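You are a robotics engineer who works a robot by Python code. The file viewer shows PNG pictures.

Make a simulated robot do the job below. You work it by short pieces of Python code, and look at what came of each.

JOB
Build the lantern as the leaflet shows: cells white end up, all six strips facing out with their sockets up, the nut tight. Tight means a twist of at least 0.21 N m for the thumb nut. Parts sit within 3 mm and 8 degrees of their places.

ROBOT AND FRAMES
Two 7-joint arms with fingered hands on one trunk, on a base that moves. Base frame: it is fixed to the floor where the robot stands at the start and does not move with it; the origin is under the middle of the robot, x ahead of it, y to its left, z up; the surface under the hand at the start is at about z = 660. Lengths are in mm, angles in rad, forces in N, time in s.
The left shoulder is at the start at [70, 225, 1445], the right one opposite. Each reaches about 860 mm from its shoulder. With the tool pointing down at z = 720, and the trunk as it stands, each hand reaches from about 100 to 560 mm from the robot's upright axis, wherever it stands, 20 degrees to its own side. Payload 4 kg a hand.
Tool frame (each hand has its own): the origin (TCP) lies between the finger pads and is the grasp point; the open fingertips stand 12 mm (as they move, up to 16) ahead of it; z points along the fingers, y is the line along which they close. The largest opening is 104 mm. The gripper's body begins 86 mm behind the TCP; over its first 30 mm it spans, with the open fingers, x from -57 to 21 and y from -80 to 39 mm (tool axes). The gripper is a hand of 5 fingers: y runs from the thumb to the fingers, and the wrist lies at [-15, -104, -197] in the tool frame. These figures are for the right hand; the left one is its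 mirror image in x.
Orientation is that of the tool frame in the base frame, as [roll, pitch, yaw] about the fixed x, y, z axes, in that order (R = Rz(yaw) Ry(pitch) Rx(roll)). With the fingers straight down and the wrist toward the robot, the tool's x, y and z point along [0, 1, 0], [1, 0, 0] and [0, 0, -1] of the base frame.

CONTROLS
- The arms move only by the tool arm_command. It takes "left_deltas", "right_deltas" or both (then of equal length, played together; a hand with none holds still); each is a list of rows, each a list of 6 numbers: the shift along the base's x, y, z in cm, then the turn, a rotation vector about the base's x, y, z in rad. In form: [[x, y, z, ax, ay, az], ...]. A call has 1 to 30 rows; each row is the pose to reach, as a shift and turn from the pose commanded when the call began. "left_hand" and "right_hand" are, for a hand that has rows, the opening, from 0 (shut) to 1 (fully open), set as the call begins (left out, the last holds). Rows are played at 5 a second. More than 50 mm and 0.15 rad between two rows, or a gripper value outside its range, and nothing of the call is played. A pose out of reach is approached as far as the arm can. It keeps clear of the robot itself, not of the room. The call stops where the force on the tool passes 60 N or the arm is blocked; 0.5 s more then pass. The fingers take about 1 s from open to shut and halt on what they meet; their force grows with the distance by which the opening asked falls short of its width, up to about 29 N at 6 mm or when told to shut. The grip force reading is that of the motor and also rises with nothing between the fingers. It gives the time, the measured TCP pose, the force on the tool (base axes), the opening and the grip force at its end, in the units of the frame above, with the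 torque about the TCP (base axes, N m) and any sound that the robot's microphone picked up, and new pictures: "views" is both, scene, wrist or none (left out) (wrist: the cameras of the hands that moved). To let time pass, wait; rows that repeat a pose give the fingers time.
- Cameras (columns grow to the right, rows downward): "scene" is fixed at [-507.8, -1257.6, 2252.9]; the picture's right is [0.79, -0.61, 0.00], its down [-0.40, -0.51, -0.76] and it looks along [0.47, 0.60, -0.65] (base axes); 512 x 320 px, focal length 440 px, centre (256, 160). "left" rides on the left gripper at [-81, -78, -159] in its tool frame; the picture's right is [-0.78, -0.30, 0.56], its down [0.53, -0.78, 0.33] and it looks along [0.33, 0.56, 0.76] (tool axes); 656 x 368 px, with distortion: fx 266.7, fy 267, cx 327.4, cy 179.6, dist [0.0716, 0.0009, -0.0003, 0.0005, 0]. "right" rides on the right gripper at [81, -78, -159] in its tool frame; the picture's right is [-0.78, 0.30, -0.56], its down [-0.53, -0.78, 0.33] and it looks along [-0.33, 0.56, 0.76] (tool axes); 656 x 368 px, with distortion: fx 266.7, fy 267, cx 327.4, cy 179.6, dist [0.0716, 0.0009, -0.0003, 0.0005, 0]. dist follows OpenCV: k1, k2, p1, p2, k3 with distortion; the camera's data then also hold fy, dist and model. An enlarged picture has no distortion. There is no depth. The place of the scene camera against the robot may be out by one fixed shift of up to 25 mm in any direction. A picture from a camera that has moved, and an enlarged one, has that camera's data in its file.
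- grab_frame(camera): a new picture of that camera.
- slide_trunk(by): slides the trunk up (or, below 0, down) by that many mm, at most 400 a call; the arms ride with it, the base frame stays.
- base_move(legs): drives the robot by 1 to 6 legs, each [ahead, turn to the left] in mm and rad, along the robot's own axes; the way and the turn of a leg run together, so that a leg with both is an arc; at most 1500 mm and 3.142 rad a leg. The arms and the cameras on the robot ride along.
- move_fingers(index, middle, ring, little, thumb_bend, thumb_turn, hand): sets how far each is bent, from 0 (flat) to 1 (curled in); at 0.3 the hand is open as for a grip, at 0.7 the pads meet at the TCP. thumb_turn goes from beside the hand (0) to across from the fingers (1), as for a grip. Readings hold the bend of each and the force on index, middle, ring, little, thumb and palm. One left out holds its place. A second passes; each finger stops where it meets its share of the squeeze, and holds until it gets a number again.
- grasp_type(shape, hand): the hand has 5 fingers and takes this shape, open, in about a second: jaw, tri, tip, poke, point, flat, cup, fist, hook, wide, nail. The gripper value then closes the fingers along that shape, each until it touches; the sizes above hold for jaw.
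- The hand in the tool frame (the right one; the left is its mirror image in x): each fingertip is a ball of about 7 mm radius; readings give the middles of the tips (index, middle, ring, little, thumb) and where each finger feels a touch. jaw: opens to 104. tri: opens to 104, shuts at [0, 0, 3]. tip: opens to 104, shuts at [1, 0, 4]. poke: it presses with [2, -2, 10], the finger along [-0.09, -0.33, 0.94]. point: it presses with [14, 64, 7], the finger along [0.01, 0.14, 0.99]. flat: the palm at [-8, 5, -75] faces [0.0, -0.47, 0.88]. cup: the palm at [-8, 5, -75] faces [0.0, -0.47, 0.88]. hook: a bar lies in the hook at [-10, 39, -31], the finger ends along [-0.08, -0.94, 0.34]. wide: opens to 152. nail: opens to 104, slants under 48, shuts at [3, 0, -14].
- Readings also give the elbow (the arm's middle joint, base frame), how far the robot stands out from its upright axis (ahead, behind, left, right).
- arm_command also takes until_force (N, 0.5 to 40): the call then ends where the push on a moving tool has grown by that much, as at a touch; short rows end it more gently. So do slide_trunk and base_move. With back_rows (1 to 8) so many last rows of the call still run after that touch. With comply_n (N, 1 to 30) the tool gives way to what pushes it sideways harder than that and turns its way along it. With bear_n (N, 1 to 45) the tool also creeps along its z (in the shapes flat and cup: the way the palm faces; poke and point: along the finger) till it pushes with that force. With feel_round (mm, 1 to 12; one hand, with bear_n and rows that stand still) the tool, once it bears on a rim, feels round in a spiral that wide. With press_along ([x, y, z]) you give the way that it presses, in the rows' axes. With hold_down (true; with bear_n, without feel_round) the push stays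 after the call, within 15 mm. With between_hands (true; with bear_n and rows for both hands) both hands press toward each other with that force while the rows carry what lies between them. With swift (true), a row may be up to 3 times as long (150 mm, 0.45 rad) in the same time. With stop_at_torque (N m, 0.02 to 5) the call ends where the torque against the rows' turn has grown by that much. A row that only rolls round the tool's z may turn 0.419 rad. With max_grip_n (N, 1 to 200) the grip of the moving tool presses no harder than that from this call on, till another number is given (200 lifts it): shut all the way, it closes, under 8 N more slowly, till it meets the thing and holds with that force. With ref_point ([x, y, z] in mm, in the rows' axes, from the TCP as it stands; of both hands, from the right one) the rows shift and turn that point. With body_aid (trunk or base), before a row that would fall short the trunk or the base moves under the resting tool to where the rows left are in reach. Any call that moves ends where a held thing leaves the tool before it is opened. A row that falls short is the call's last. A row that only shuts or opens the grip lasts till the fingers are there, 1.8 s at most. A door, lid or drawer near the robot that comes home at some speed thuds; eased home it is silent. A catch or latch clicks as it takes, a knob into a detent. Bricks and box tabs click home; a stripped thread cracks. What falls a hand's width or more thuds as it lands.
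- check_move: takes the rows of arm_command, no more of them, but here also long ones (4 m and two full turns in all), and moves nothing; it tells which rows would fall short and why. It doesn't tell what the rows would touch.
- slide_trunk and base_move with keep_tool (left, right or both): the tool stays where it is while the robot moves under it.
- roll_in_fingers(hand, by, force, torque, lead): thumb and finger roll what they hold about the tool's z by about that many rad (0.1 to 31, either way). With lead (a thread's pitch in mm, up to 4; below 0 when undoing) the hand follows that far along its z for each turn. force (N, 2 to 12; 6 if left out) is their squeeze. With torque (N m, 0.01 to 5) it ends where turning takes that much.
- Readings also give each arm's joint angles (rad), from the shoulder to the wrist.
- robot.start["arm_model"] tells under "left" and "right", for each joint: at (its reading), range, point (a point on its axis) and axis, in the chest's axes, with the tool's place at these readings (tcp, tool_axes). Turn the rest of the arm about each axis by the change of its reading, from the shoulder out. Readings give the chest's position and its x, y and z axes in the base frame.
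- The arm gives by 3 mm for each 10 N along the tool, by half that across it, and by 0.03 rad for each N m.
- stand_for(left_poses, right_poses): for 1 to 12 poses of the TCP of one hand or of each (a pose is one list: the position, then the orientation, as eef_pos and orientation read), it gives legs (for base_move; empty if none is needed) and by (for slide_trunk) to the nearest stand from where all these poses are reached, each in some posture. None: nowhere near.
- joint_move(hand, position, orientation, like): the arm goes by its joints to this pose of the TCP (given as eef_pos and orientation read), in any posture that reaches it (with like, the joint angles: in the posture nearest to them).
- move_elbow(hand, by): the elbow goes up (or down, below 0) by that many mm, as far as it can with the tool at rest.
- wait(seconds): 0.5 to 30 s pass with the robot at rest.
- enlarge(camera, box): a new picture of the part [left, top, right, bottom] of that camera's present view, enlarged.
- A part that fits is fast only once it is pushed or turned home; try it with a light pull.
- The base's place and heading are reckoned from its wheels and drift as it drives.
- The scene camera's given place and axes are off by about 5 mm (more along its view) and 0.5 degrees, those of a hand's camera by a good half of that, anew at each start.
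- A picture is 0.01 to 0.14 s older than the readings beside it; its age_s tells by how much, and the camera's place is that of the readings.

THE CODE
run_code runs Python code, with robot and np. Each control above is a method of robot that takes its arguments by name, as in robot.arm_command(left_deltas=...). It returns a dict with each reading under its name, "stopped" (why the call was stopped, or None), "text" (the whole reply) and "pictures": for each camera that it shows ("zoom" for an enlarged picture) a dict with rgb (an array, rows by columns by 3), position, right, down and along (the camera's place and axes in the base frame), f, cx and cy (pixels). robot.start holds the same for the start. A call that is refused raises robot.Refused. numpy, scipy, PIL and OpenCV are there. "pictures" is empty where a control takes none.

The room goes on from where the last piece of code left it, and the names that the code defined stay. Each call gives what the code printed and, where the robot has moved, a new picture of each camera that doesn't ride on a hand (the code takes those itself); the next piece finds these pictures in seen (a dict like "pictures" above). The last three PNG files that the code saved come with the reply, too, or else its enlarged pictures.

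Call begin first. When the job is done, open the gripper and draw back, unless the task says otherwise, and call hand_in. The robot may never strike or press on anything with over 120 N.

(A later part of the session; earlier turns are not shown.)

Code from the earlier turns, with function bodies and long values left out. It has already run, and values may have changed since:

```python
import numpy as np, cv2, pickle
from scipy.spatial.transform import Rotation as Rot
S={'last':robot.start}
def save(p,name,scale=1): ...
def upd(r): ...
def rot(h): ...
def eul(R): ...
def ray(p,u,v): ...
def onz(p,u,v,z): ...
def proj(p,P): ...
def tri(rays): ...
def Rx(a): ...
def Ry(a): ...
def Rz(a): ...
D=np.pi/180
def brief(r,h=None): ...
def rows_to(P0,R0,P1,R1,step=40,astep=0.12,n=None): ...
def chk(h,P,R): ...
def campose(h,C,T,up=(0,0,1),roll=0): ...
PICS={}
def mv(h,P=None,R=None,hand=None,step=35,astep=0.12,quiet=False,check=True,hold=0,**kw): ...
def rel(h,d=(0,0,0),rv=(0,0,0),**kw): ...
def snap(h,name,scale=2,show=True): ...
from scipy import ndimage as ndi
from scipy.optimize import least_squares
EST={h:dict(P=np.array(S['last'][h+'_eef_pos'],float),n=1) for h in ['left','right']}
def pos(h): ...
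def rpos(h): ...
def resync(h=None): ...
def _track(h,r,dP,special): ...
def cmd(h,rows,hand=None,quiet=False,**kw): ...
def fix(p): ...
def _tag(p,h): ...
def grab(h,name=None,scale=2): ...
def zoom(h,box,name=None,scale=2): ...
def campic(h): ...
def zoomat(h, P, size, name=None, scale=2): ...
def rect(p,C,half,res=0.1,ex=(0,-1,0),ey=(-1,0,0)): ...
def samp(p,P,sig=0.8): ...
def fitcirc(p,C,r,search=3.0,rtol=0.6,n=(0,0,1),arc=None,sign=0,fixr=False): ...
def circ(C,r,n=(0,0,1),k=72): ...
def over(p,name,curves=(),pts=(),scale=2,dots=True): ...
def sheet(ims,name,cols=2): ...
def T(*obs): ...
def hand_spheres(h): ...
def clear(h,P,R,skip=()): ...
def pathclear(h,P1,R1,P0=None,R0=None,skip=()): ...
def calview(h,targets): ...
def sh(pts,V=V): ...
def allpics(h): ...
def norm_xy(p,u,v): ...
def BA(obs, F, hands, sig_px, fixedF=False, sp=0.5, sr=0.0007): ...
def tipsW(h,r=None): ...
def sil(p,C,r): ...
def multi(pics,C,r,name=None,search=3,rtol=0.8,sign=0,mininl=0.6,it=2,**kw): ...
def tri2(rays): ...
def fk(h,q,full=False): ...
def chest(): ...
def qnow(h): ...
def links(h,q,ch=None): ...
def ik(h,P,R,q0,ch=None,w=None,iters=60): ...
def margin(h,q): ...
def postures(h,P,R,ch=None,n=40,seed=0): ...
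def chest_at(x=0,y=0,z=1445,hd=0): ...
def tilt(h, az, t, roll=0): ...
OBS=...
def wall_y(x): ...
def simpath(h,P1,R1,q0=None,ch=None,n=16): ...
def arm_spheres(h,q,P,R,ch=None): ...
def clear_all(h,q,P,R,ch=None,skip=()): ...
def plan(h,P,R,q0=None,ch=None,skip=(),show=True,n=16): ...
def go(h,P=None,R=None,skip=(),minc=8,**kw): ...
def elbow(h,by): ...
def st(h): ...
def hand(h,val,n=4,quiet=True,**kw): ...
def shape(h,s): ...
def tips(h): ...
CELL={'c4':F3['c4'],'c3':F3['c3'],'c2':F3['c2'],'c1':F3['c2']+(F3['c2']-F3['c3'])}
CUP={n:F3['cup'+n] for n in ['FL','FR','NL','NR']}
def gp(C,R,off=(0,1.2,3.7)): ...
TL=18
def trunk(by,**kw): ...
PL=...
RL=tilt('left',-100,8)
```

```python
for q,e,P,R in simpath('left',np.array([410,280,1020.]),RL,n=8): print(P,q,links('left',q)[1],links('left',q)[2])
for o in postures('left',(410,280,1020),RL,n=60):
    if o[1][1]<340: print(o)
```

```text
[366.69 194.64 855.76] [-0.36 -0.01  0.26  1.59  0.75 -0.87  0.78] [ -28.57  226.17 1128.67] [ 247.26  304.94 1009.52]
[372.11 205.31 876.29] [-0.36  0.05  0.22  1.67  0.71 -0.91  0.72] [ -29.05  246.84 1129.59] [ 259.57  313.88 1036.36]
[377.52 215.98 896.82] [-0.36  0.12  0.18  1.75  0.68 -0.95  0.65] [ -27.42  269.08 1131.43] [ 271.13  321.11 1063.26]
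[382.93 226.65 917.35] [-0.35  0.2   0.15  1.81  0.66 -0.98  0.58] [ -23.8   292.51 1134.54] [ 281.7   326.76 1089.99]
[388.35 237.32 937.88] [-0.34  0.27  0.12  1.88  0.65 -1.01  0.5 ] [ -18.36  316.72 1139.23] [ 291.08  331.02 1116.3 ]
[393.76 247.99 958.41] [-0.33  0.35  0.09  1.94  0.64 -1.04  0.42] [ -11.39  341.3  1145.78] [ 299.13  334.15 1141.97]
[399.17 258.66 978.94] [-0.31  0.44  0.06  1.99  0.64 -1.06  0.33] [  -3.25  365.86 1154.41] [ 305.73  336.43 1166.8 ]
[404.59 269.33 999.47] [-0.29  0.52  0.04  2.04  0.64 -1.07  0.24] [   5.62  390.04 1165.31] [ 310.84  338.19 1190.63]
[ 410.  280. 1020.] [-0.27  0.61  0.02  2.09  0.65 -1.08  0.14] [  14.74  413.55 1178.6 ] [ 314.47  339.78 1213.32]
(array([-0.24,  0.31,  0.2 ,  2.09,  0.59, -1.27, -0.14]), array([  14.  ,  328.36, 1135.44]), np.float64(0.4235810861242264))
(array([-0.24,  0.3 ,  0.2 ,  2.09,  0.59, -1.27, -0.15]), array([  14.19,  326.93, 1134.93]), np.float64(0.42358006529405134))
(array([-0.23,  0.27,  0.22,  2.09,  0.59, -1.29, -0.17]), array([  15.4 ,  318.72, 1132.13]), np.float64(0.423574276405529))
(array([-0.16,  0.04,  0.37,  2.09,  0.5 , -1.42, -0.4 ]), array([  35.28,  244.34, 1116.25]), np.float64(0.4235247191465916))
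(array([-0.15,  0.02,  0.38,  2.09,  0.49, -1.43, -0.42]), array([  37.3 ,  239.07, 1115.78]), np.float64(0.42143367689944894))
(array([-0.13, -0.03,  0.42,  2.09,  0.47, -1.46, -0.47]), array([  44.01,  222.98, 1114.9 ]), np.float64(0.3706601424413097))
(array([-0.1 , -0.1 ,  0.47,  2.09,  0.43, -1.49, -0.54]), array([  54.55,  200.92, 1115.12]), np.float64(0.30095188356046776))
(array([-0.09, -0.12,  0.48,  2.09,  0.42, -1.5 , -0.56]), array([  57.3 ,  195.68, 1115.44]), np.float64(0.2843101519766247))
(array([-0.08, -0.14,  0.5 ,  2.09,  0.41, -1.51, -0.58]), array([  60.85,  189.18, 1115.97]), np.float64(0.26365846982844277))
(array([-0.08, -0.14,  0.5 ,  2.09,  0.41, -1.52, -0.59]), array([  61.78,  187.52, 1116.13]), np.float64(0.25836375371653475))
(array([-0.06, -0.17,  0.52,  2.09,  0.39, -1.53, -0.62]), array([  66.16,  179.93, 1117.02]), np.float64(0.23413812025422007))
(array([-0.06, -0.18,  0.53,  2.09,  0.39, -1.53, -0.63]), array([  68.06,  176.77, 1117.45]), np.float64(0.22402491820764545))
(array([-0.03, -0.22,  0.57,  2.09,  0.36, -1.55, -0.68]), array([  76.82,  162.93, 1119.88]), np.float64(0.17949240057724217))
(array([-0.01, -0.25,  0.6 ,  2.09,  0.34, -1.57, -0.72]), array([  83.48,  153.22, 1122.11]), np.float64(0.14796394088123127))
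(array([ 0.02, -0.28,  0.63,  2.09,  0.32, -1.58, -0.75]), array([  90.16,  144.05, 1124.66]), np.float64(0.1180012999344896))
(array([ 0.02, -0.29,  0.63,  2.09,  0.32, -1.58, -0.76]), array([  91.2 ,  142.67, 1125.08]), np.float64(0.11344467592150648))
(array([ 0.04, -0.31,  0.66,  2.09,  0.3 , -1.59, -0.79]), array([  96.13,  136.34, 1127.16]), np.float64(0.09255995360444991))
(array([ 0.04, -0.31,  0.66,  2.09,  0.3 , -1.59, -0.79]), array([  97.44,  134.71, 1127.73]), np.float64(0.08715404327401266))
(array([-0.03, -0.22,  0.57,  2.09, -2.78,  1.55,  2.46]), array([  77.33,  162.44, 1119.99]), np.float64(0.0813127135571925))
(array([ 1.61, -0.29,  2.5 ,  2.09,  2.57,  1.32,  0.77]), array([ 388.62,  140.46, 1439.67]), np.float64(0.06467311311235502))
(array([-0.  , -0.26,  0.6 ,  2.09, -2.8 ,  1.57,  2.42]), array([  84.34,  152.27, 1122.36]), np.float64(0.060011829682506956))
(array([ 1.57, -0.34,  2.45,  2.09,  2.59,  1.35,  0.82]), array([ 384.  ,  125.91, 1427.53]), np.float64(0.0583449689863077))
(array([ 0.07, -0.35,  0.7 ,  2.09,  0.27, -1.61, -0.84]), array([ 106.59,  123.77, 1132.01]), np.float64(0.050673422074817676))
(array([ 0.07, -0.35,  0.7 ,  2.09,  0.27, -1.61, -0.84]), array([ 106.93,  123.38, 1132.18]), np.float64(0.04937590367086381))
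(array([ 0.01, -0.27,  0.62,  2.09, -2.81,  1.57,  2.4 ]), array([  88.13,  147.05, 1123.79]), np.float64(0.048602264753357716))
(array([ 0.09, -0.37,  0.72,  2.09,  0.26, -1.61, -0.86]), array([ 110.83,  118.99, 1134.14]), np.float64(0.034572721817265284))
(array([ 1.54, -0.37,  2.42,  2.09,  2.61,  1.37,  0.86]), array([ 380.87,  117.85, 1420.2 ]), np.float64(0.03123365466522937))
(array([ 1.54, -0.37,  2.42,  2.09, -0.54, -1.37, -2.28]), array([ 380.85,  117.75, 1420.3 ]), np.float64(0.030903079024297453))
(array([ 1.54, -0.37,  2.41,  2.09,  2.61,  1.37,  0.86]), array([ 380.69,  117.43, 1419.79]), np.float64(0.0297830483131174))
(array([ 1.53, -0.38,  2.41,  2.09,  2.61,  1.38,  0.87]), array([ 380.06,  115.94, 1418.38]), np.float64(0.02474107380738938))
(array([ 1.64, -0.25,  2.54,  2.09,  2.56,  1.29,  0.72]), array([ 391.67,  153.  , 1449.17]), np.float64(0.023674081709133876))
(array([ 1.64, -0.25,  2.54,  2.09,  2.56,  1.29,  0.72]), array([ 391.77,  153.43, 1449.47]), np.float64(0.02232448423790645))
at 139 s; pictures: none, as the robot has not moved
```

```python
lib8=r'''
def elbow_low(h):
    s,e,w=links(h,qnow(h)); a=(w-s)/np.linalg.norm(w-s); c=s+a*((e-s)@a); r=np.linalg.norm(e-c)
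    d=np.array([0,0,-1.]); d-=a*(d@a); d/=np.linalg.norm(d); return c+r*d,e
def tuck(h='left',frac=1.0):
    lo,e=elbow_low(h); dz=(lo[2]-e[2])*frac
    if dz<-1.5 and (e[1]-lo[1])*(1 if h=='left' else -1)>0:
        r=upd(robot.move_elbow(hand=h,by=float(dz))); _track(h,r,np.zeros(3),False); print('    tuck',e.round(),'->',r[h+'_elbow']); return True
    return False
def goL(P=None,R=None,wallm=40,**kw):
    h='left'; P=pos(h) if P is None else np.array(P,float); R=rot(h) if R is None else R
    for it in range(8):
        sp=simpath(h,P,R,n=16); cl=[wall_y(links(h,s[0])[1][0])-links(h,s[0])[1][1]-68 for s in sp]
        k=next((i for i,c in enumerate(cl) if c<wallm),None)
        if k is None: return go(h,P,R,**kw)
        if k>=3: go(h,sp[k-1][2]+(pos(h)-sp[0][2]),sp[k-1][3]@sp[0][3].T@rot(h),**{**kw,'quiet':True})
        if not tuck(h) and k<3: raise RuntimeError('elbow near wall %s'%np.round(cl))
    raise RuntimeError('goL: no progress')
'''
open('lib8.py','w').write(lib8); exec(lib8)
goL((410,270,1020),RL)
tuck()
go('right',(370,-190,1000),tilt('right',90,TL))
trunk(-140); st('left'); st('right')
shape('right','tri'); hand('right',0.36); tips('right')
grab('left','a'); grab('right','b')
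```

```text
tuck [  -2.  388. 1166.] -> [0.5, 263.0, 1127.1]
left pos [ 411.3  269.8 1020.1] rpy [179.7   7.8  79.6] F [-0.2, 0.4, -0.6] T [-0.03, -0.03, 0.0] gap 103.9 ff [0.1, 0.0, 0.1, 0.0, 0.0, 0.1]
    elbow [13.7, 341.8, 1141.3] pred [  14.  325. 1136.] q [-0.25  0.36  0.14  2.11  0.58 -1.23 -0.07] {}
    tuck [  12.  344. 1143.] -> [25.7, 260.1, 1117.8]
right pos [ 370.1 -190.3 1000.7] rpy [-180.   -18.    89.9] F [-0.2, 0.1, -0.3] T [-0.02, -0.01, 0.0] gap 98.3 ff [0.0, 0.0, 0.1, 0.0, 0.0, 0.0]
    elbow [-28.0, -367.8, 1161.7] pred [ -28. -366. 1163.] q [-0.4   0.45 -0.13  2.19  0.38 -0.99  0.46] {}
left pos [410.7 270.3 881.1] rpy [179.7   7.9  79.8] F [-0.4, 1.6, -0.1] T [0.02, -0.02, 0.0] gap 103.9 ff [0.1, 0.0, 0.0, 0.0, 0.0, 0.1]
right pos [ 370.9 -189.5  861.6] rpy [-180.   -18.    89.9] F [0.1, 0.4, 0.8] T [-0.02, 0.0, 0.0] gap 98.3 ff [0.0, 0.0, 0.1, 0.0, 0.1, 0.1]
   chest [0.9, -0.4, 1305.8] [-800.0, 140.0]
    left q [-0.19  0.09  0.3   2.1   0.5  -1.38 -0.33] elbow [26.0, 260.0, 982.9] out [489.0, 270.0, 382.0, 439.0] chest [0.9, -0.4, 1305.8]
    right q [-0.4   0.46 -0.13  2.19  0.38 -0.98  0.47] elbow [-27.0, -371.1, 1025.6] out [489.0, 270.0, 382.0, 439.0] chest [0.9, -0.4, 1305.8]
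   gap 34.6 tips [[8.6, 25.0, 3.6], [-9.5, 26.0, 3.6], [-25.8, -7.4, -55.7], [-36.1, -8.3, -60.7], [0.2, -26.9, 2.3]] F [0.0, 0.0, 0.2, 0.1, 0.0, 0.0] bend [0.55, 0.55, 0.95, 0.96, 0.56, 1.0]
at 152 s; pictures: scene, a.png, b.png
```

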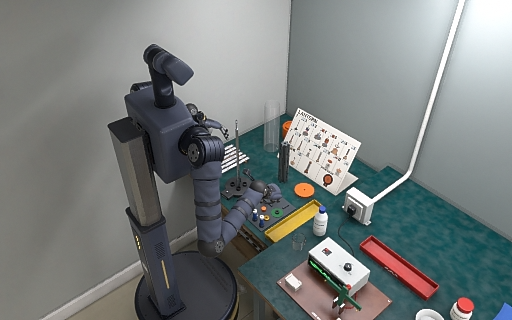

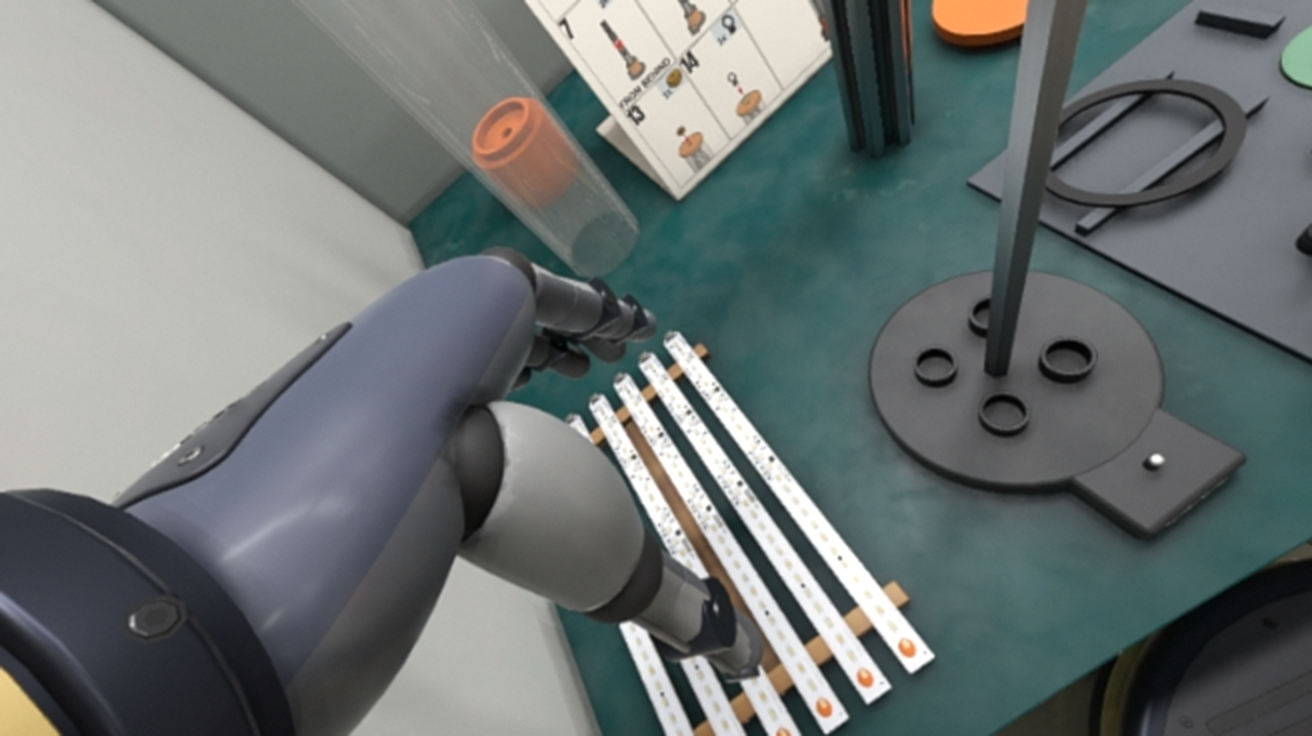

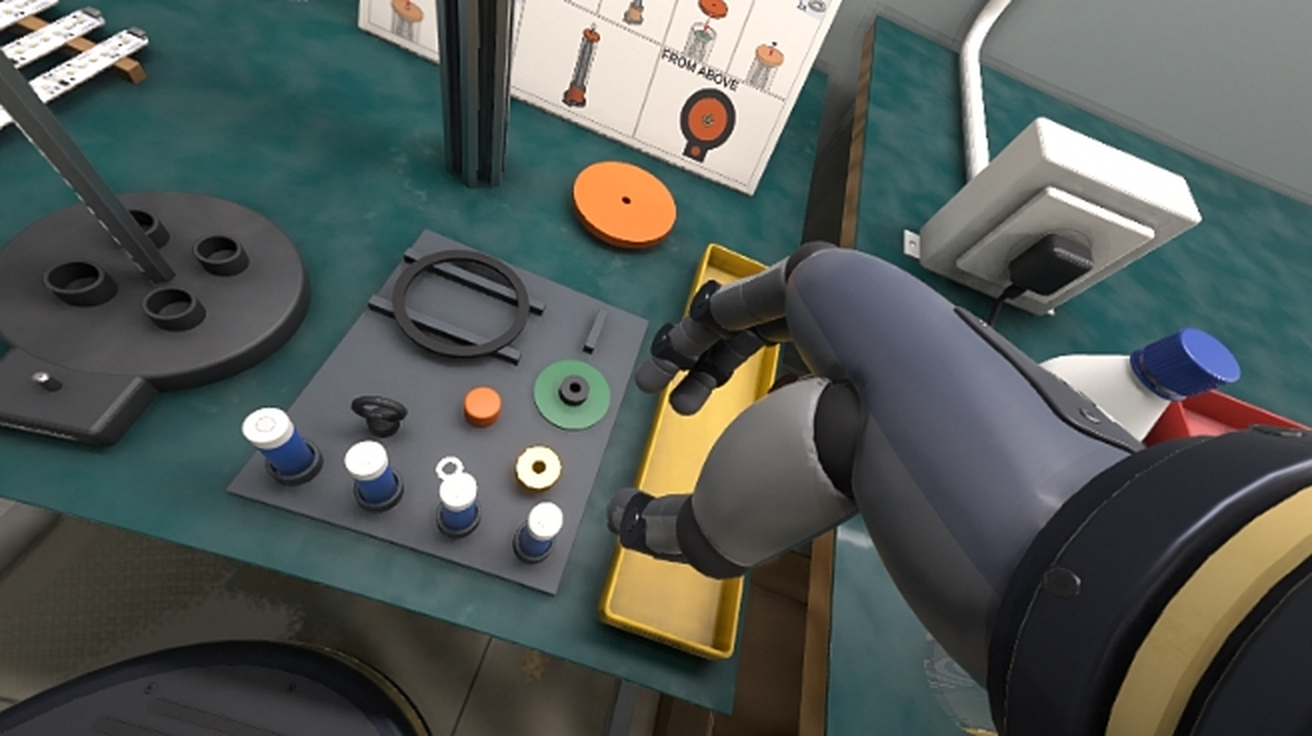

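```python
Rp=tilt('right',90,TL); C=CELL['c4']
go('right',gp(C+[0,0,35],Rp),Rp)
go('right',gp(C-[0,0,13],Rp),Rp,step=15,until_force=4)
p=zoomat('right',C-[0,0,20],90)
over(p,'a',[circ(C,9.2)]+[sil(p,t,7) for t in tipsW('right')[[0,1,4]]])
print(tipsW('right')-C)
```

```text
right pos [ 363.2 -169.1  767.4] rpy [-179.9  -18.    89.8] F [0.1, -0.2, 1.1] T [0.01, 0.01, -0.01] gap 34.6 ff [0.0, 0.1, 0.1, 0.0, 0.0, 0.1]
    elbow [-30.0, -335.3, 1013.2] pred [ -33. -337. 1012.] q [-0.4   0.36 -0.23  1.91  0.29 -0.73  0.4 ] {}
right pos [ 360.9 -167.5  719.8] rpy [-180.   -18.    89.9] F [-0.8, -0.8, 0.1] T [0.04, 0.0, 0.03] gap 34.6 ff [0.1, 0.0, 0.0, 0.0, 0.0, 0.0]
    elbow [-19.7, -327.8, 1009.8] pred [ -23. -330. 1006.] q [-0.36  0.34 -0.26  1.74  0.3  -0.59  0.37] {}
[[ 23.59   8.22 -10.62]
 [ 24.56  -8.99 -16.21]
 [ -8.87 -42.76  35.17]
 [ -9.79 -54.1   36.75]
 [-28.33  -0.08 -11.95]]
at 155 s; pictures: scene, a.png
```

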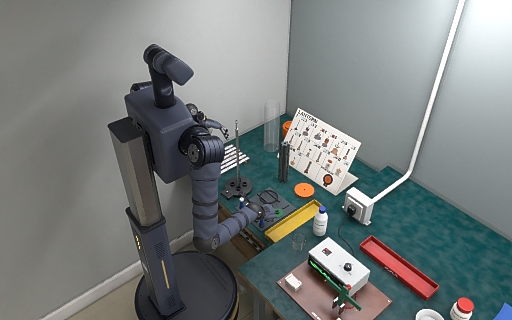

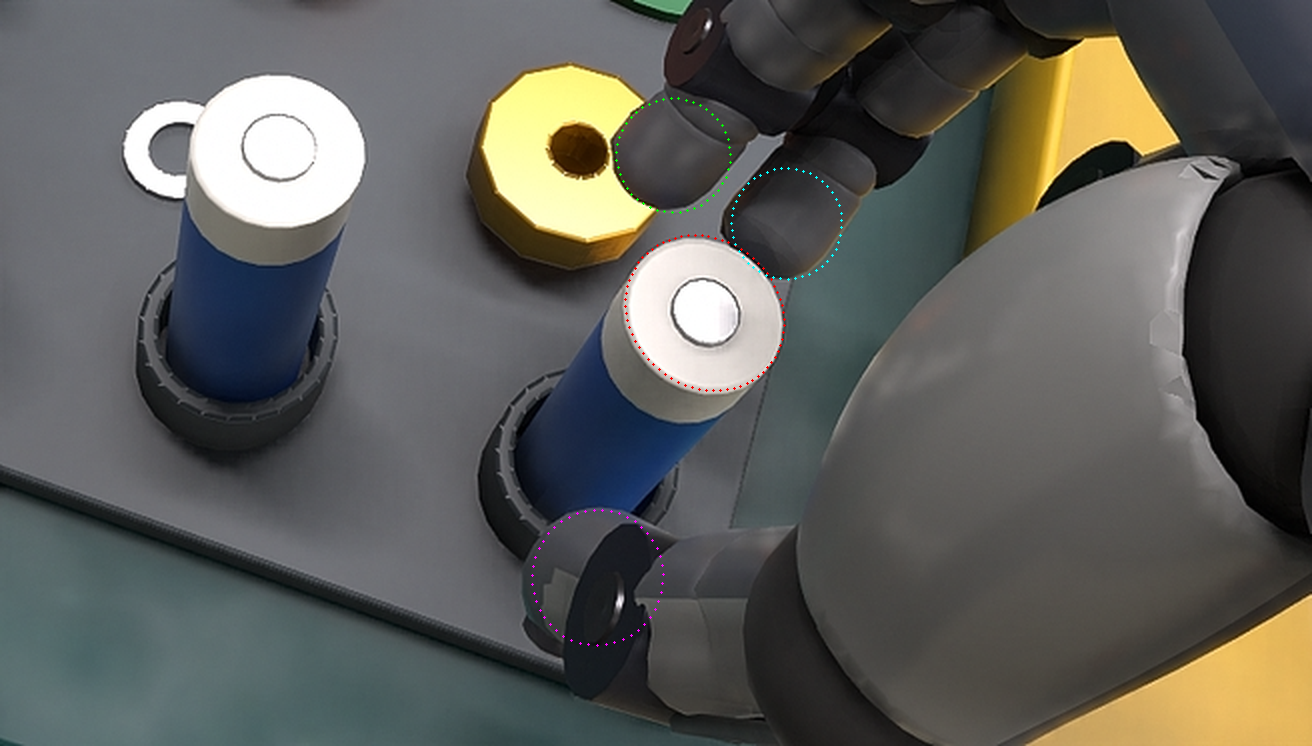

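```python
r=hand('right',0,n=8,max_grip_n=8,quiet=False); tips('right')
p=zoomat('right',C-[0,0,20],90); im1=over(p,None,[circ(C,9.2)],scale=1.5)
go('right',pos('right')+[0,0,30],step=10); tips('right')
go('right',pos('right')+[0,0,70])
Ct=C+[0,0,100]
p=zoomat('right',Ct-[0,0,30],90); im2=over(p,None,[circ(Ct,9.2),circ(Ct-[0,0,65],9.2)],scale=1.5)
sheet([im1,im2],'s')
```

```text
right pos [ 361.1 -167.8  719.9] rpy [-180.   -18.    89.9] F [0.1, -1.0, -0.1] T [0.0, -0.06, 0.02] gap 9.0 ff [4.5, 5.0, 0.0, 0.0, 6.9, 0.0]
   gap 9.0 tips [[8.6, 9.1, 4.1], [-9.2, 12.8, 4.1], [-25.4, -6.7, -65.2], [-37.4, -5.9, -70.3], [-0.1, -14.4, 3.5]] F [4.5, 5.0, 0.0, 0.0, 6.9, 0.0] bend [0.67, 0.66, 1.0, 1.0, 0.65, 1.0]
right pos [ 361.2 -168.8  750.8] rpy [-179.9  -18.    89.8] F [-1.3, 1.0, -0.4] T [-0.01, -0.03, 0.01] gap 9.1 ff [4.2, 5.1, 0.0, 0.0, 7.2, 0.0]
    elbow [-29.5, -334.5, 1012.7] pred [ -30. -334. 1010.] q [-0.39  0.35 -0.24  1.85  0.29 -0.68  0.39] {}
   gap 9.1 tips [[8.6, 9.1, 4.1], [-9.0, 11.8, 4.3], [-25.2, -3.4, -66.2], [-36.8, -4.3, -70.8], [-0.1, -14.4, 3.5]] F [4.2, 5.1, 0.0, 0.0, 7.2, 0.0] bend [0.68, 0.66, 1.0, 1.0, 0.65, 1.0]
right pos [ 363.  -168.2  820.3] rpy [-179.9  -17.9   89.8] F [0.0, -0.6, -0.8] T [0.0, 0.01, -0.03] gap 9.1 ff [4.3, 5.0, 0.1, 0.0, 7.1, 0.0]
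    elbow [-33.9, -344.6, 1014.3] pred [ -36. -344. 1016.] q [-0.41  0.38 -0.19  2.09  0.29 -0.89  0.44] {}
at 159 s; pictures: scene, s.png
```

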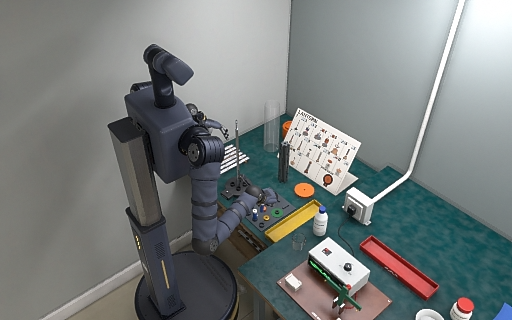

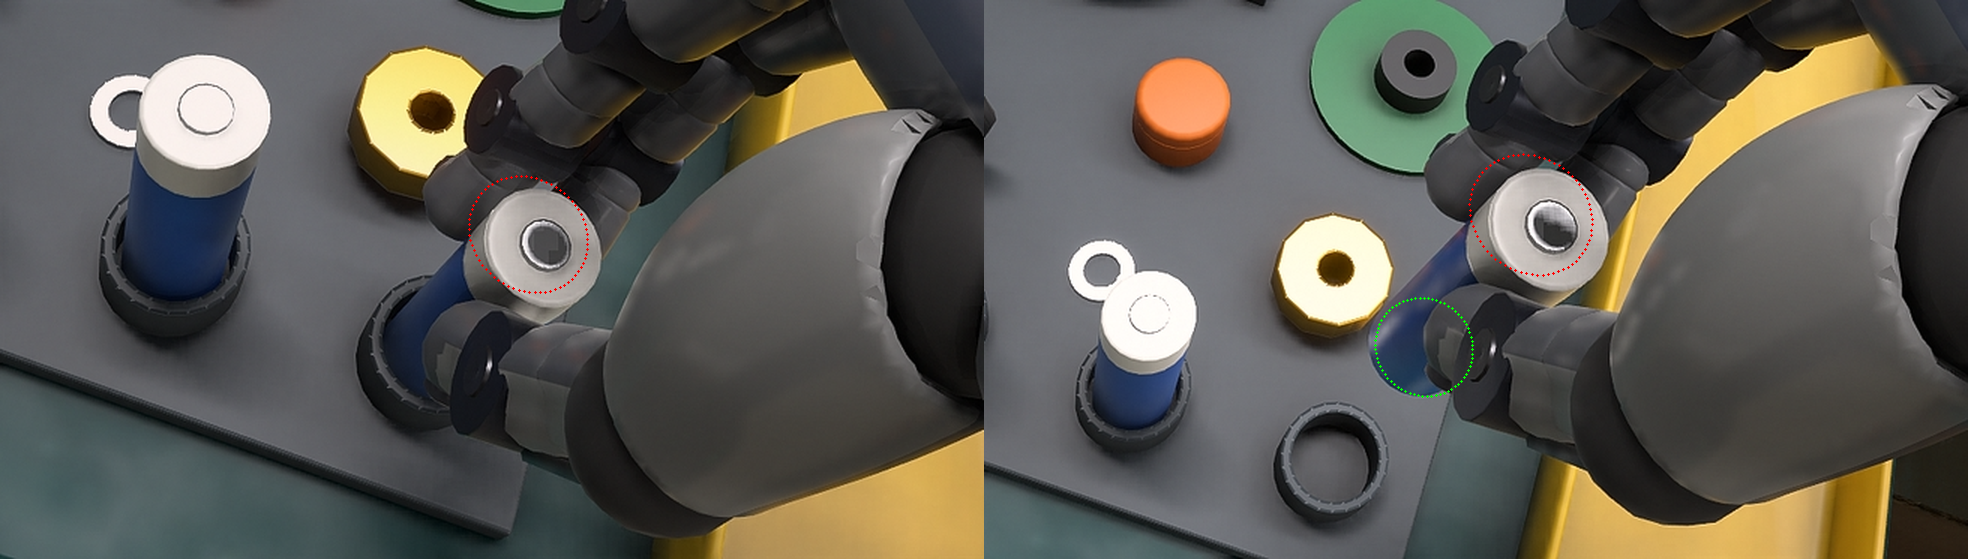

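```python
lib9=r'''
def sampuv(p,uv,sig=0.8):
    key='_f%g'%sig
    if key not in p: p[key]=cv2.GaussianBlur(p['rgb'].astype(np.float32),(0,0),sig)
    sh=uv.shape[:-1]; q=uv.reshape(-1,2)
    return np.stack([ndi.map_coordinates(p[key][...,c],[q[:,1],q[:,0]],order=1,mode='nearest') for c in range(3)],-1).reshape(*sh,3)
def edgefit(pics,model,x0,sd,search=(4,2.5,1.2,0.7),thr=8,mask=None,verbose=True):
    # model(x,p) -> list of polylines (N,3); search widths in mm
    x=np.array(x0,float); x0=x.copy(); sd=np.array(sd,float)
    for w in search:
        data=[]
        for p in pics:
            H,W=p['rgb'].shape[:2]; cur=model(x,p); per=[]
            for c in cur:
                uv=np.atleast_2d(proj(p,c)); t=np.gradient(uv,axis=0); t/=np.linalg.norm(t,axis=1,keepdims=True)+1e-9; n=np.c_[-t[:,1],t[:,0]]
                pxmm=p['f']/np.linalg.norm(c.mean(0)-p['position']); wp=max(w*pxmm,2.0); s=np.arange(-wp,wp+1e-6,0.25)
                Q=uv[:,None,:]+s[None,:,None]*n[:,None,:]
                G=np.linalg.norm(sampuv(p,Q+0.8*n[:,None,:])-sampuv(p,Q-0.8*n[:,None,:]),axis=-1)
                Gw=np.sqrt(G)*np.exp(-0.5*(s/wp)**2*1.0); loc=np.zeros_like(G,bool); loc[:,1:-1]=(G[:,1:-1]>=G[:,:-2])&(G[:,1:-1]>=G[:,2:])
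                k=(Gw*loc).argmax(1); ii=np.arange(len(k)); ok=loc[ii,k]&(G[ii,k]>thr)&(uv[:,0]>2)&(uv[:,0]<W-3)&(uv[:,1]>2)&(uv[:,1]<H-3)
                if mask is not None: ok&=~mask(p,c)
                per.append((Q[ii,k],n,ok,pxmm))
            data.append(per)
        sc=max(w/5,0.12)
        def res(x,raw=False):
            out=[]
            for p,per in zip(pics,data):
                for c,(q,n,ok,pxmm) in zip(model(x,p),per):
                    out.append((((np.atleast_2d(proj(p,c))-q)*n).sum(1)/pxmm)[ok])
            if raw: return out
            r=np.concatenate(out)/sc; r=np.sign(r)*np.sqrt(np.log1p(r*r))
            return np.r_[r,(x-x0)/sd]
        f=least_squares(res,x,x_scale=np.minimum(sd,1)); x=f.x
    rr=res(x,True)
    if verbose: print('   edgefit',x,'inl',[(int((np.abs(r)<0.3).sum())) for r in rr])
    return x
def frame(n):
    n=np.array(n,float); n/=np.linalg.norm(n)
    e1=np.array([1.,0,0]) if abs(n[0])<0.9 else np.array([0,1.,0]); e1-=n*(e1@n); e1/=np.linalg.norm(e1); return e1,np.cross(n,e1),n
def arcp(C,r,n,a0,a1,k,ref):
    # arc about C, angles measured from the direction toward ref
    n=np.array(n,float)/np.linalg.norm(n); e1=np.array(ref,float)-C; e1-=n*(e1@n); e1/=np.linalg.norm(e1); e2=np.cross(n,e1)
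    th=np.linspace(a0,a1,k)*D; return C+r*(np.cos(th)[:,None]*e1+np.sin(th)[:,None]*e2)
def cylsil(A,B,r,cam,k=30,t0=0.03,t1=0.97):
    n=(B-A)/np.linalg.norm(B-A); e=cam-A; e=e-n*(e@n); d=np.linalg.norm(e); e=e/d; f=np.cross(n,e); c=min(r/d,0.999); s=np.sqrt(1-c*c)
    t=np.linspace(t0,t1,k)[:,None]; return [A+(B-A)*t+r*(c*e+sg*s*f) for sg in (1,-1)]
def fingermask(h):
    # rough: what the hand's own thumb and fingers hide
    tp=np.array(S['last'][h+'_fingertips'],float); P,R=pos(h),rot(h); s=1 if h=='right' else -1; B=[]
    for t in np.linspace(0,1,10): B.append((tp[4]+t*(np.array([0,-42,-45])-tp[4])*1.0,9.5+6*t))
    B+=[(np.array([0,-42,-60.]),22),(np.array([0,-40,-80.]),28)]
    for i in (0,1):
        for t in np.linspace(0,1,8): B.append((tp[i]+t*(np.array([tp[i][0],max(45,tp[i][1]),-35])-tp[i]),7.6+2*t))
    Cs=P+np.array([b[0] for b in B])@R.T; rs=np.array([b[1] for b in B])
    def m(p,X):
        o=p['position']; d=X-o; L=np.linalg.norm(d,axis=1); d=d/L[:,None]; v=Cs-o; t=d@v.T
        dist=np.sqrt(np.maximum((v*v).sum(1)[None]-t*t,0)); return ((dist<rs[None])&(t<L[:,None]+3)).any(1)
    return m
def align(a,b):
    a=np.array(a,float)/np.linalg.norm(a); b=np.array(b,float)/np.linalg.norm(b); v=np.cross(a,b); s=np.linalg.norm(v)
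    return np.eye(3) if s<1e-9 else Rot.from_rotvec(v/s*np.arctan2(s,a@b)).as_matrix()
def cellmodel(x,p):
    T=x[:3]; n=np.array([x[3]/65,x[4]/65,1]); n/=np.linalg.norm(n); B=T-65*n; cam=p['position']
    return [arcp(T,9.15,n,0,355,60,cam),arcp(B,9.15,n,-75,75,30,cam),arcp(T-10*n,9.15,n,-70,70,16,cam)]+cylsil(T,B,9.15,cam)
def cellpose(h,T0,n0=(0,0,1),name='a',extra=()):
    p=zoomat(h,np.array(T0)-30*np.array(n0),85); m=fingermask(h)
    f=fitcirc(p,T0,9.15,search=5,rtol=0.2)
    x=edgefit([p]+list(extra),cellmodel,np.r_[f['c'],0,0] if n0 is None else np.r_[f['c'],f['c'][:2]-(np.array(T0)-65*np.array(n0))[:2]],[2,2,0.7,4,4],mask=m,search=(3,2,1.2,0.7))
    over(p,name,cellmodel(x,p)); n=np.array([x[3]/65,x[4]/65,1]); n/=np.linalg.norm(n)
    return x[:3],n
'''
open('lib9.py','w').write(lib9); exec(lib9)
Tt,nn=cellpose('right',Ct); print(Tt-Ct,nn,np.arccos(nn[2])/D,Tt-65*nn-Ct)
```

```text
edgefit [ 361.78 -169.8   831.18   -0.6    -4.49] inl [58, 26, 6, 25, 5]
[-1.23 -2.99  0.47] [-0.01 -0.07  1.  ] 3.989882333274928 [ -0.63   1.5  -64.38]
at 159 s; pictures: a.png
```

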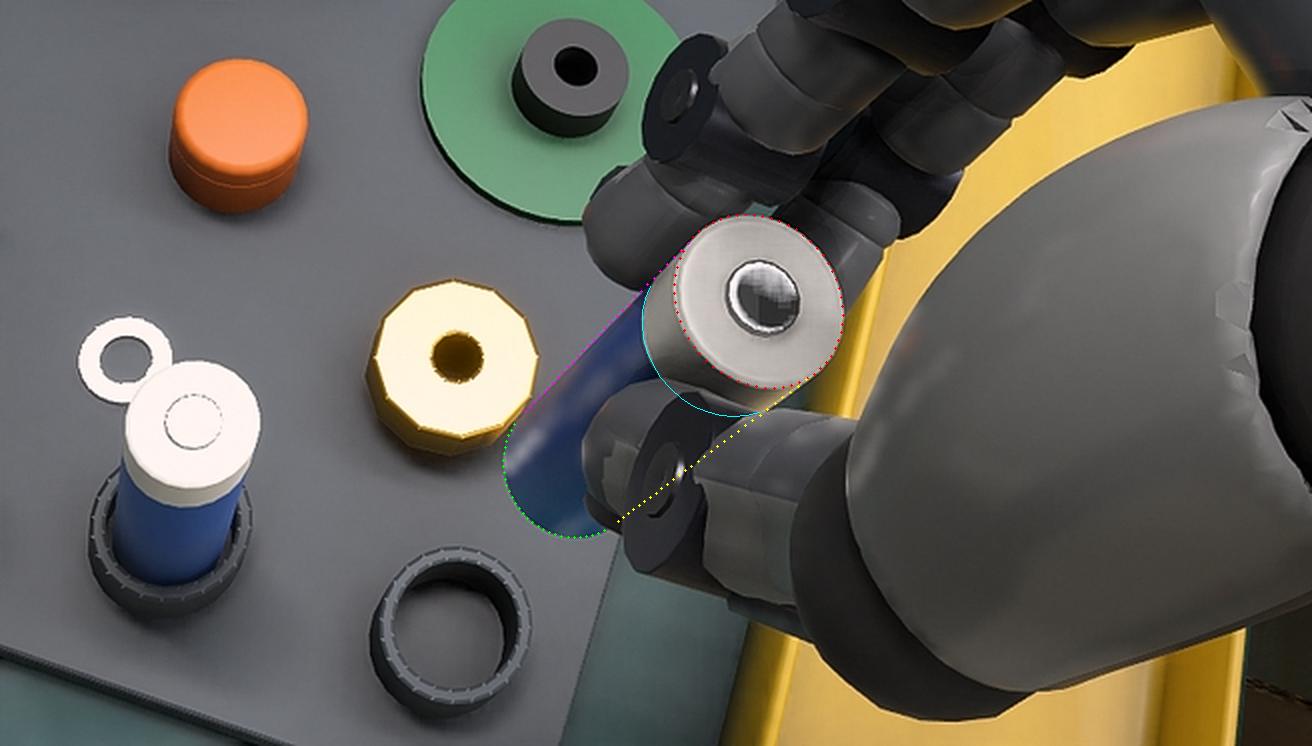

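```python
HELD={}
def hold(h,B,n): HELD[h]=(rot(h).T@(np.array(B)-pos(h)),rot(h).T@np.array(n))
def held(h): return pos(h)+rot(h)@HELD[h][0],rot(h)@HELD[h][1]
def pose_for(h,B,R0):
    R=align(R0@HELD[h][1],(0,0,1))@R0; return np.array(B,float)-R@HELD[h][0],R
hold('right',Tt-65*nn,nn)
R0=tilt('right',120,TL); cup=CUP['FR']
go('right',*pose_for('right',cup+[10,-80,75],R0))
go('right',*pose_for('right',cup+[0,0,25],R0),step=20)
go('right',*pose_for('right',cup+[0,0,4],R0),step=8,hold=1)
def cupview(h,cup,name='a'):
    B,n=held(h); ims=[]
    for hh in (h,'left' if h=='right' else 'right'):
        try:
            p=zoomat(hh,cup+[0,0,12],70); PICS['cv'+hh]=p
            ims.append(over(p,None,[circ(cup,10),circ(B,9.15,n),circ(B+65*n,9.15,n)],scale=1.5))
        except ValueError: pass
    sheet(ims,name)
cupview('right',cup)
```

```text
right pos [461.   12.4 825. ] rpy [-179.9  -14.   120.4] F [-0.4, -0.3, -1.6] T [0.03, -0.02, 0.0] gap 9.1 ff [4.1, 5.1, 0.0, 0.0, 7.0, 0.0]
    elbow [156.0, -279.3, 990.1] pred [ 149. -266.  988.] q [ 0.21  0.2  -0.65  1.66  0.42 -1.04  0.19] {}
right pos [455.1  92.2 776. ] rpy [-178.9  -13.7  119.5] F [0.8, -0.3, -2.0] T [0.04, -0.03, -0.04] gap 8.3 ff [5.0, 5.2, 0.1, 0.1, 7.4, 0.0]
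    elbow [179.7, -232.1, 992.9] pred [ 161. -211.  986.] q [ 0.3   0.07 -0.84  1.39  0.28 -0.88  0.36] {'rod': 19}
right pos [454.8  93.4 753.6] rpy [-179.5  -13.9  119.7] F [0.0, 0.0, -0.9] T [-0.01, -0.02, -0.02] gap 8.3 ff [5.0, 5.3, 0.0, 0.1, 7.4, 0.0]
    elbow [180.7, -230.1, 991.1] pred [ 179. -229.  991.] q [ 0.29  0.05 -0.85  1.31  0.29 -0.8   0.34] {'rod': 19}
at 163 s; pictures: scene, a.png
```

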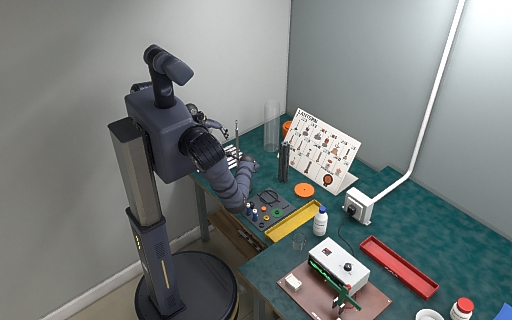

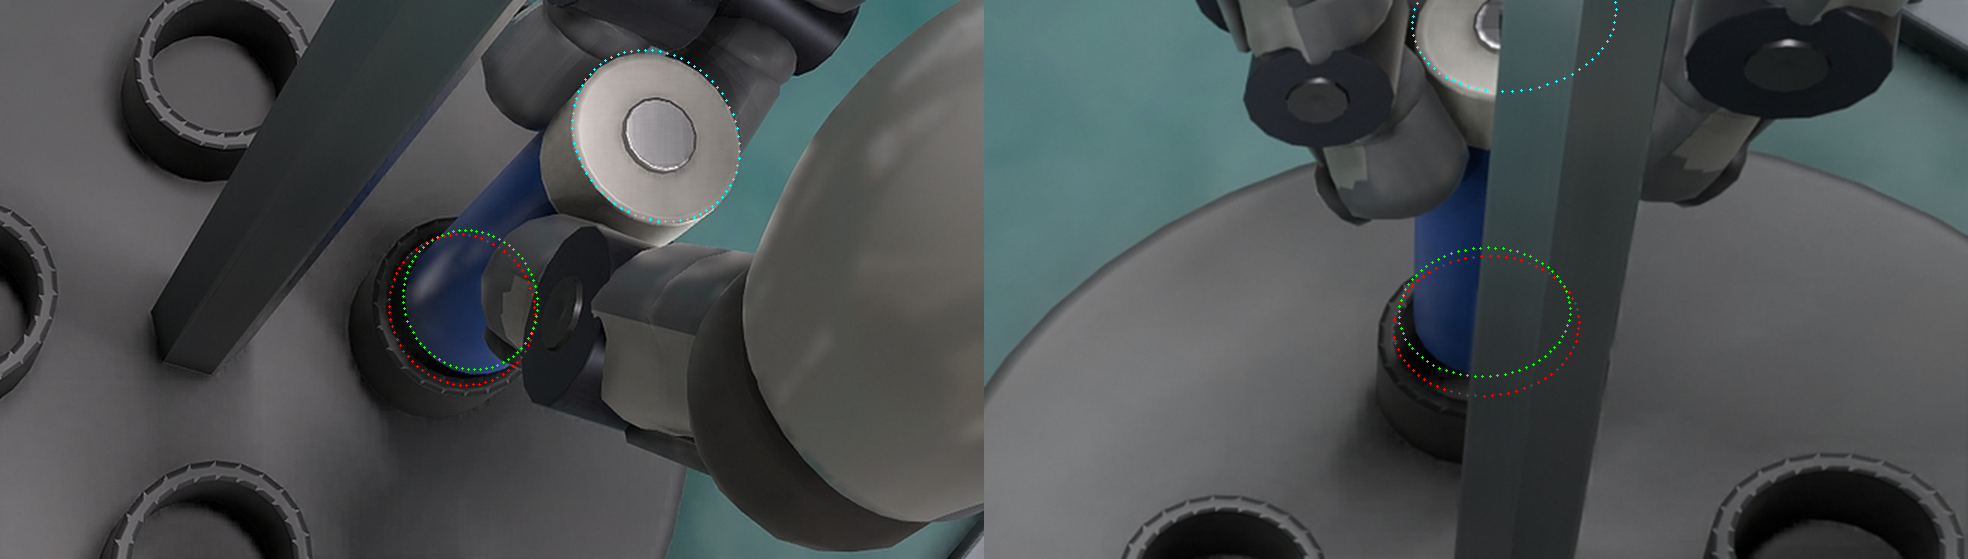

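```python
def register(p,curves,mask=None,sd=1.0,search=(2,1.2,0.7),verbose=False):
    x=edgefit([p],lambda x,p:[c+x for c in curves],np.zeros(3),[sd]*3,search=search,mask=mask,verbose=verbose,thr=6)
    p['position']=p['position']-x; return x
def rodmask(p,X):
    o=p['position']; d=X-o; a=np.array(OBS['rod'][:2])-o[:2]; t=(d[:,:2]@a)/(d[:,:2]**2).sum(1)
    return (np.linalg.norm(d[:,:2]*t[:,None]-a,axis=1)<8)&(t<1)&(t>0)
def stereo_cell(h,cup,name='a'):
    B,n=held(h); fm=fingermask(h); m=lambda p,X: fm(p,X)|rodmask(p,X); ps=[]
    for hh in (h,'left' if h=='right' else 'right'):
        try: p=zoomat(hh,cup+[0,0,20],100)
        except ValueError: continue
        cur=[arcp(c,10,(0,0,1),0,355,60,p['position']) for c in CUP.values() if c is not cup and not any(c is f for f in FILLED)]+[arcp(cup,10,(0,0,1),-80,80,40,p['position'])]
        print('   reg',hh,register(p,cur,m)); ps.append(p)
    T=B+65*n
    x=edgefit(ps,cellmodel,np.r_[T,65*n[:2]],[1.5,1.5,1,2,2],mask=m,search=(2,1.2,0.7))
    sheet([over(p,None,cellmodel(x,p)+[circ(c,10) for c in CUP.values()],scale=1.5) for p in ps],name)
    n=np.array([x[3]/65,x[4]/65,1]); n/=np.linalg.norm(n); B2=x[:3]-65*n
    print('   bottom-cup',B2-cup,'tilt',n[:2]/D); return B2,n
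FILLED=[]
B2,n2=stereo_cell('right',cup)
```

```text
reg right [ 0.02  0.57 -0.59]
   reg left [-1.15  0.81  0.59]
   edgefit [455.52  91.2  763.93   0.08   0.34] inl [57, 28, 6, 24, 4, 20, 0, 0, 4, 0]
   bottom-cup [ 0.49 -0.79  2.86] tilt [0.07 0.3 ]
at 163 s; pictures: a.png
```

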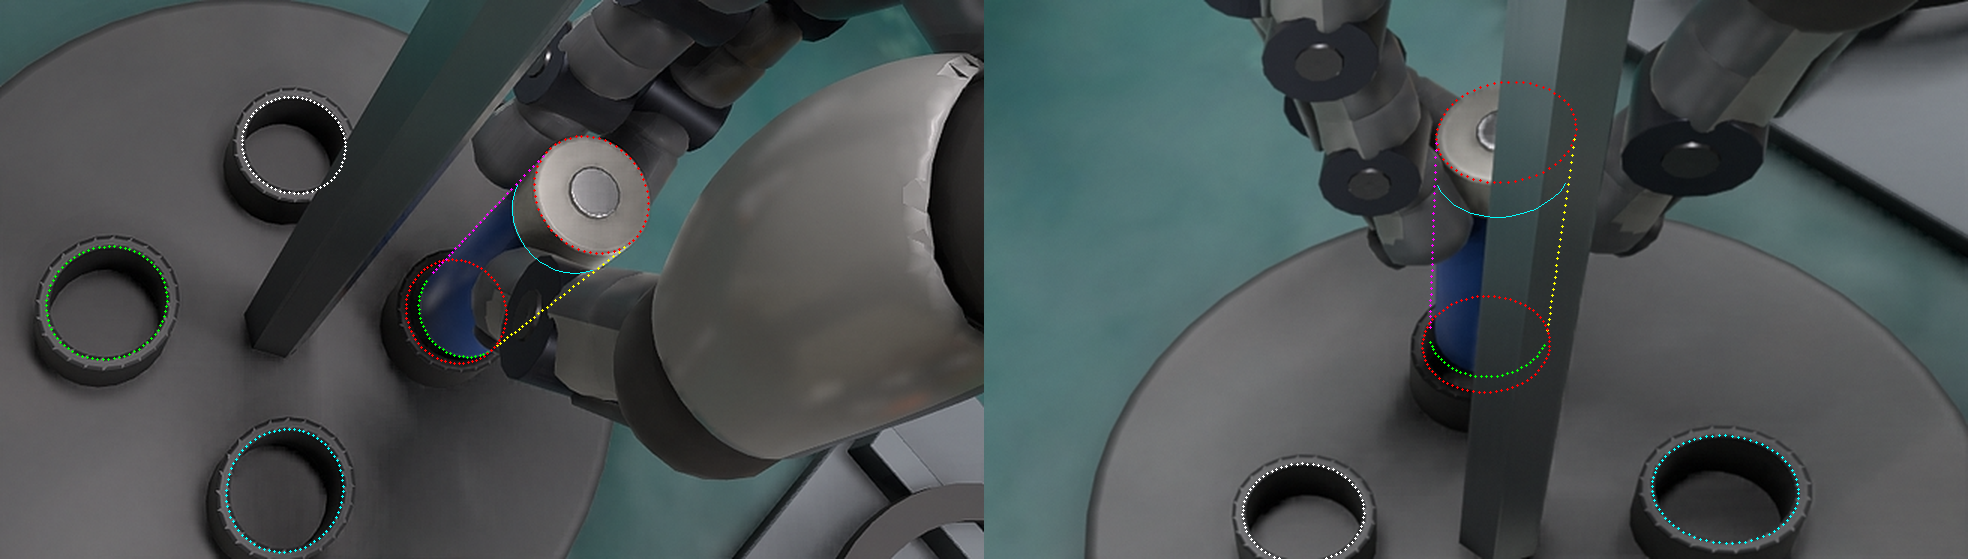

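```python
cmd('right',[[-0.02,0.09,0,0,0,0]]*2,quiet=True)
z0=pos('right')[2]
r=cmd('right',[[0,0,-0.2*k,0,0,0] for k in range(1,13)],until_force=3)
print('went',z0-pos('right')[2], 'bottom z',held('right')[0]); tips('right')
cupview('right',cup)
```

```text
right pos [454.2  94.4 749.6] rpy [-179.5  -13.9  119.7] F [0.3, -0.4, 0.4] T [0.0, 0.02, -0.05] gap 7.7 ff [5.2, 6.7, 0.0, 0.0, 7.9, 0.0]
   STOPPED: stopped in row 5 (right hand): the force on the tool changed by as much as was asked; the commanded pose now lies on the row's line, as far along as the tool got
went 4.639214646777987 bottom z [454.71  93.5  695.2 ]
   gap 7.7 tips [[8.8, 8.5, 3.8], [-7.8, 12.6, 4.9], [-25.2, -3.4, -66.2], [-36.8, -4.3, -70.8], [-1.7, -14.5, 2.7]] F [5.2, 6.7, 0.0, 0.0, 7.9, 0.0] bend [0.69, 0.65, 1.0, 1.0, 0.65, 1.0]
at 165 s; pictures: scene, a.png
```

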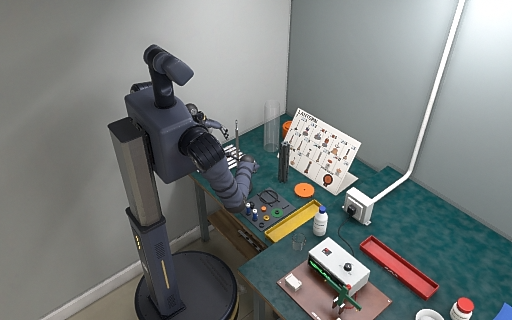

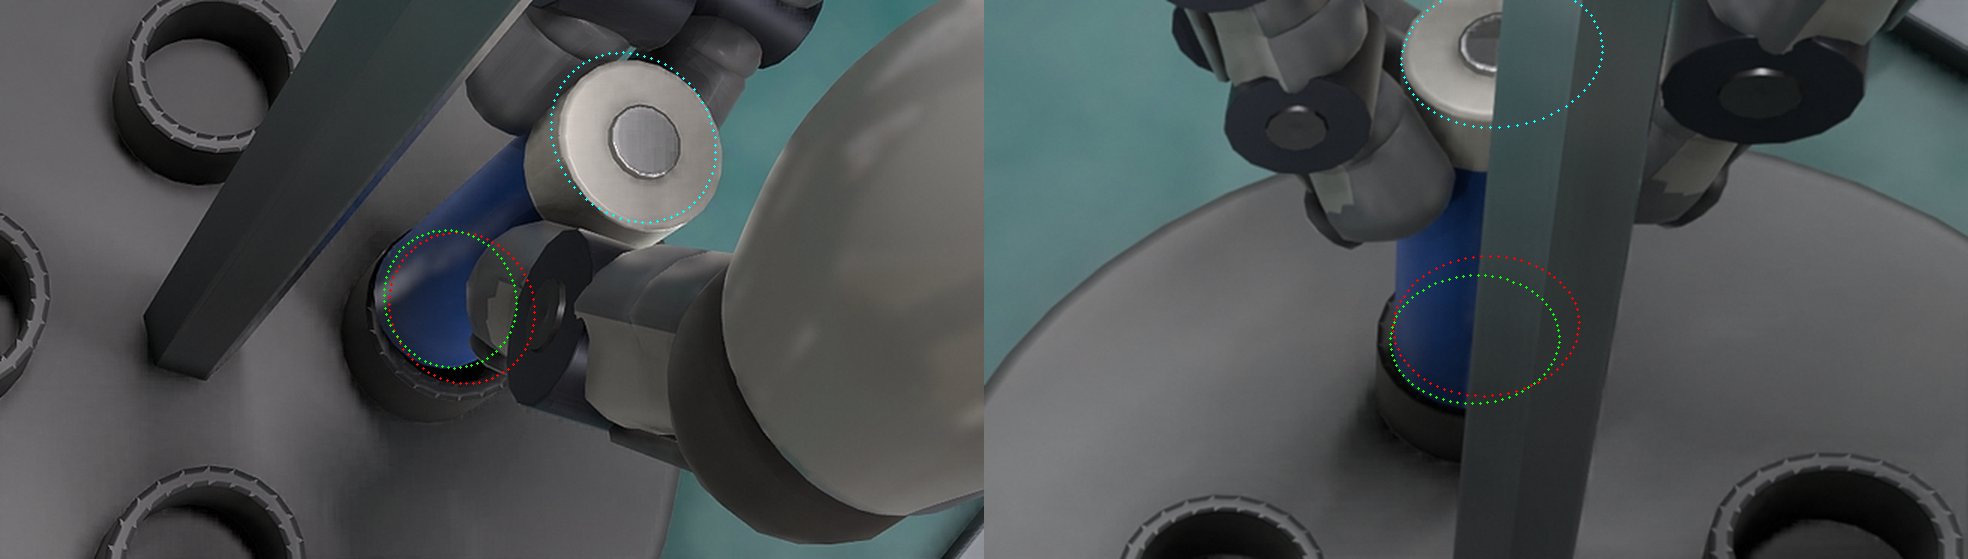

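```python
lib10=r'''
def _track(h,r,dP,special):
    m=np.array(r[h+'_eef_pos'],float); e=EST[h]; L=np.linalg.norm(dP)
    if r.get('stopped') and not special and L>1e-6:
        u=dP/L; Pn=e['P']+u*((m-e['P'])@u)
        EST[h]=dict(P=Pn,n=max(1,e['n']//2)) if np.linalg.norm(Pn-m)<2.5 else dict(P=m,n=1); return
    if special or r.get('stopped') or np.linalg.norm(e['P']+dP-m)>4.0:
        EST[h]=dict(P=m,n=1); return
    e['P']=e['P']+dP
    if L>0.2:
        if L>60: e['n']=min(e['n'],2)
        e['n']=min(e['n']+1,8); e['P']=e['P']+(m-e['P'])/e['n']
def nudge(h,d=(0,0,0),rv=(0,0,0),n=1,hold=2,quiet=True,**kw):
    d=np.array(d,float)/10; rv=np.array(rv,float); rows=[list(np.r_[d,rv]*k/n) for k in range(1,n+1)]
    return cmd(h,rows+[rows[-1]]*hold,quiet=quiet,**kw)
def settle(t=0.5): return upd(robot.wait(seconds=t))
'''
open('lib10.py','w').write(lib10); exec(lib10)
nudge('right',(0,0,3)); settle()
B2,n2=stereo_cell('right',cup)
print(pos('right'),rpos('right'))
```

```text
reg right [-0.35  0.84 -0.11]
   reg left [-1.15  0.85  0.5 ]
   edgefit [456.08  91.94 763.05   3.42  -1.87] inl [59, 7, 6, 7, 4, 25, 11, 0, 13, 0]
   bottom-cup [-2.29  2.16  2.11] tilt [ 3.01 -1.65]
[454.3  94.4 753.3] [454.4  94.3 753.8]
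at 167 s; pictures: scene, a.png
```

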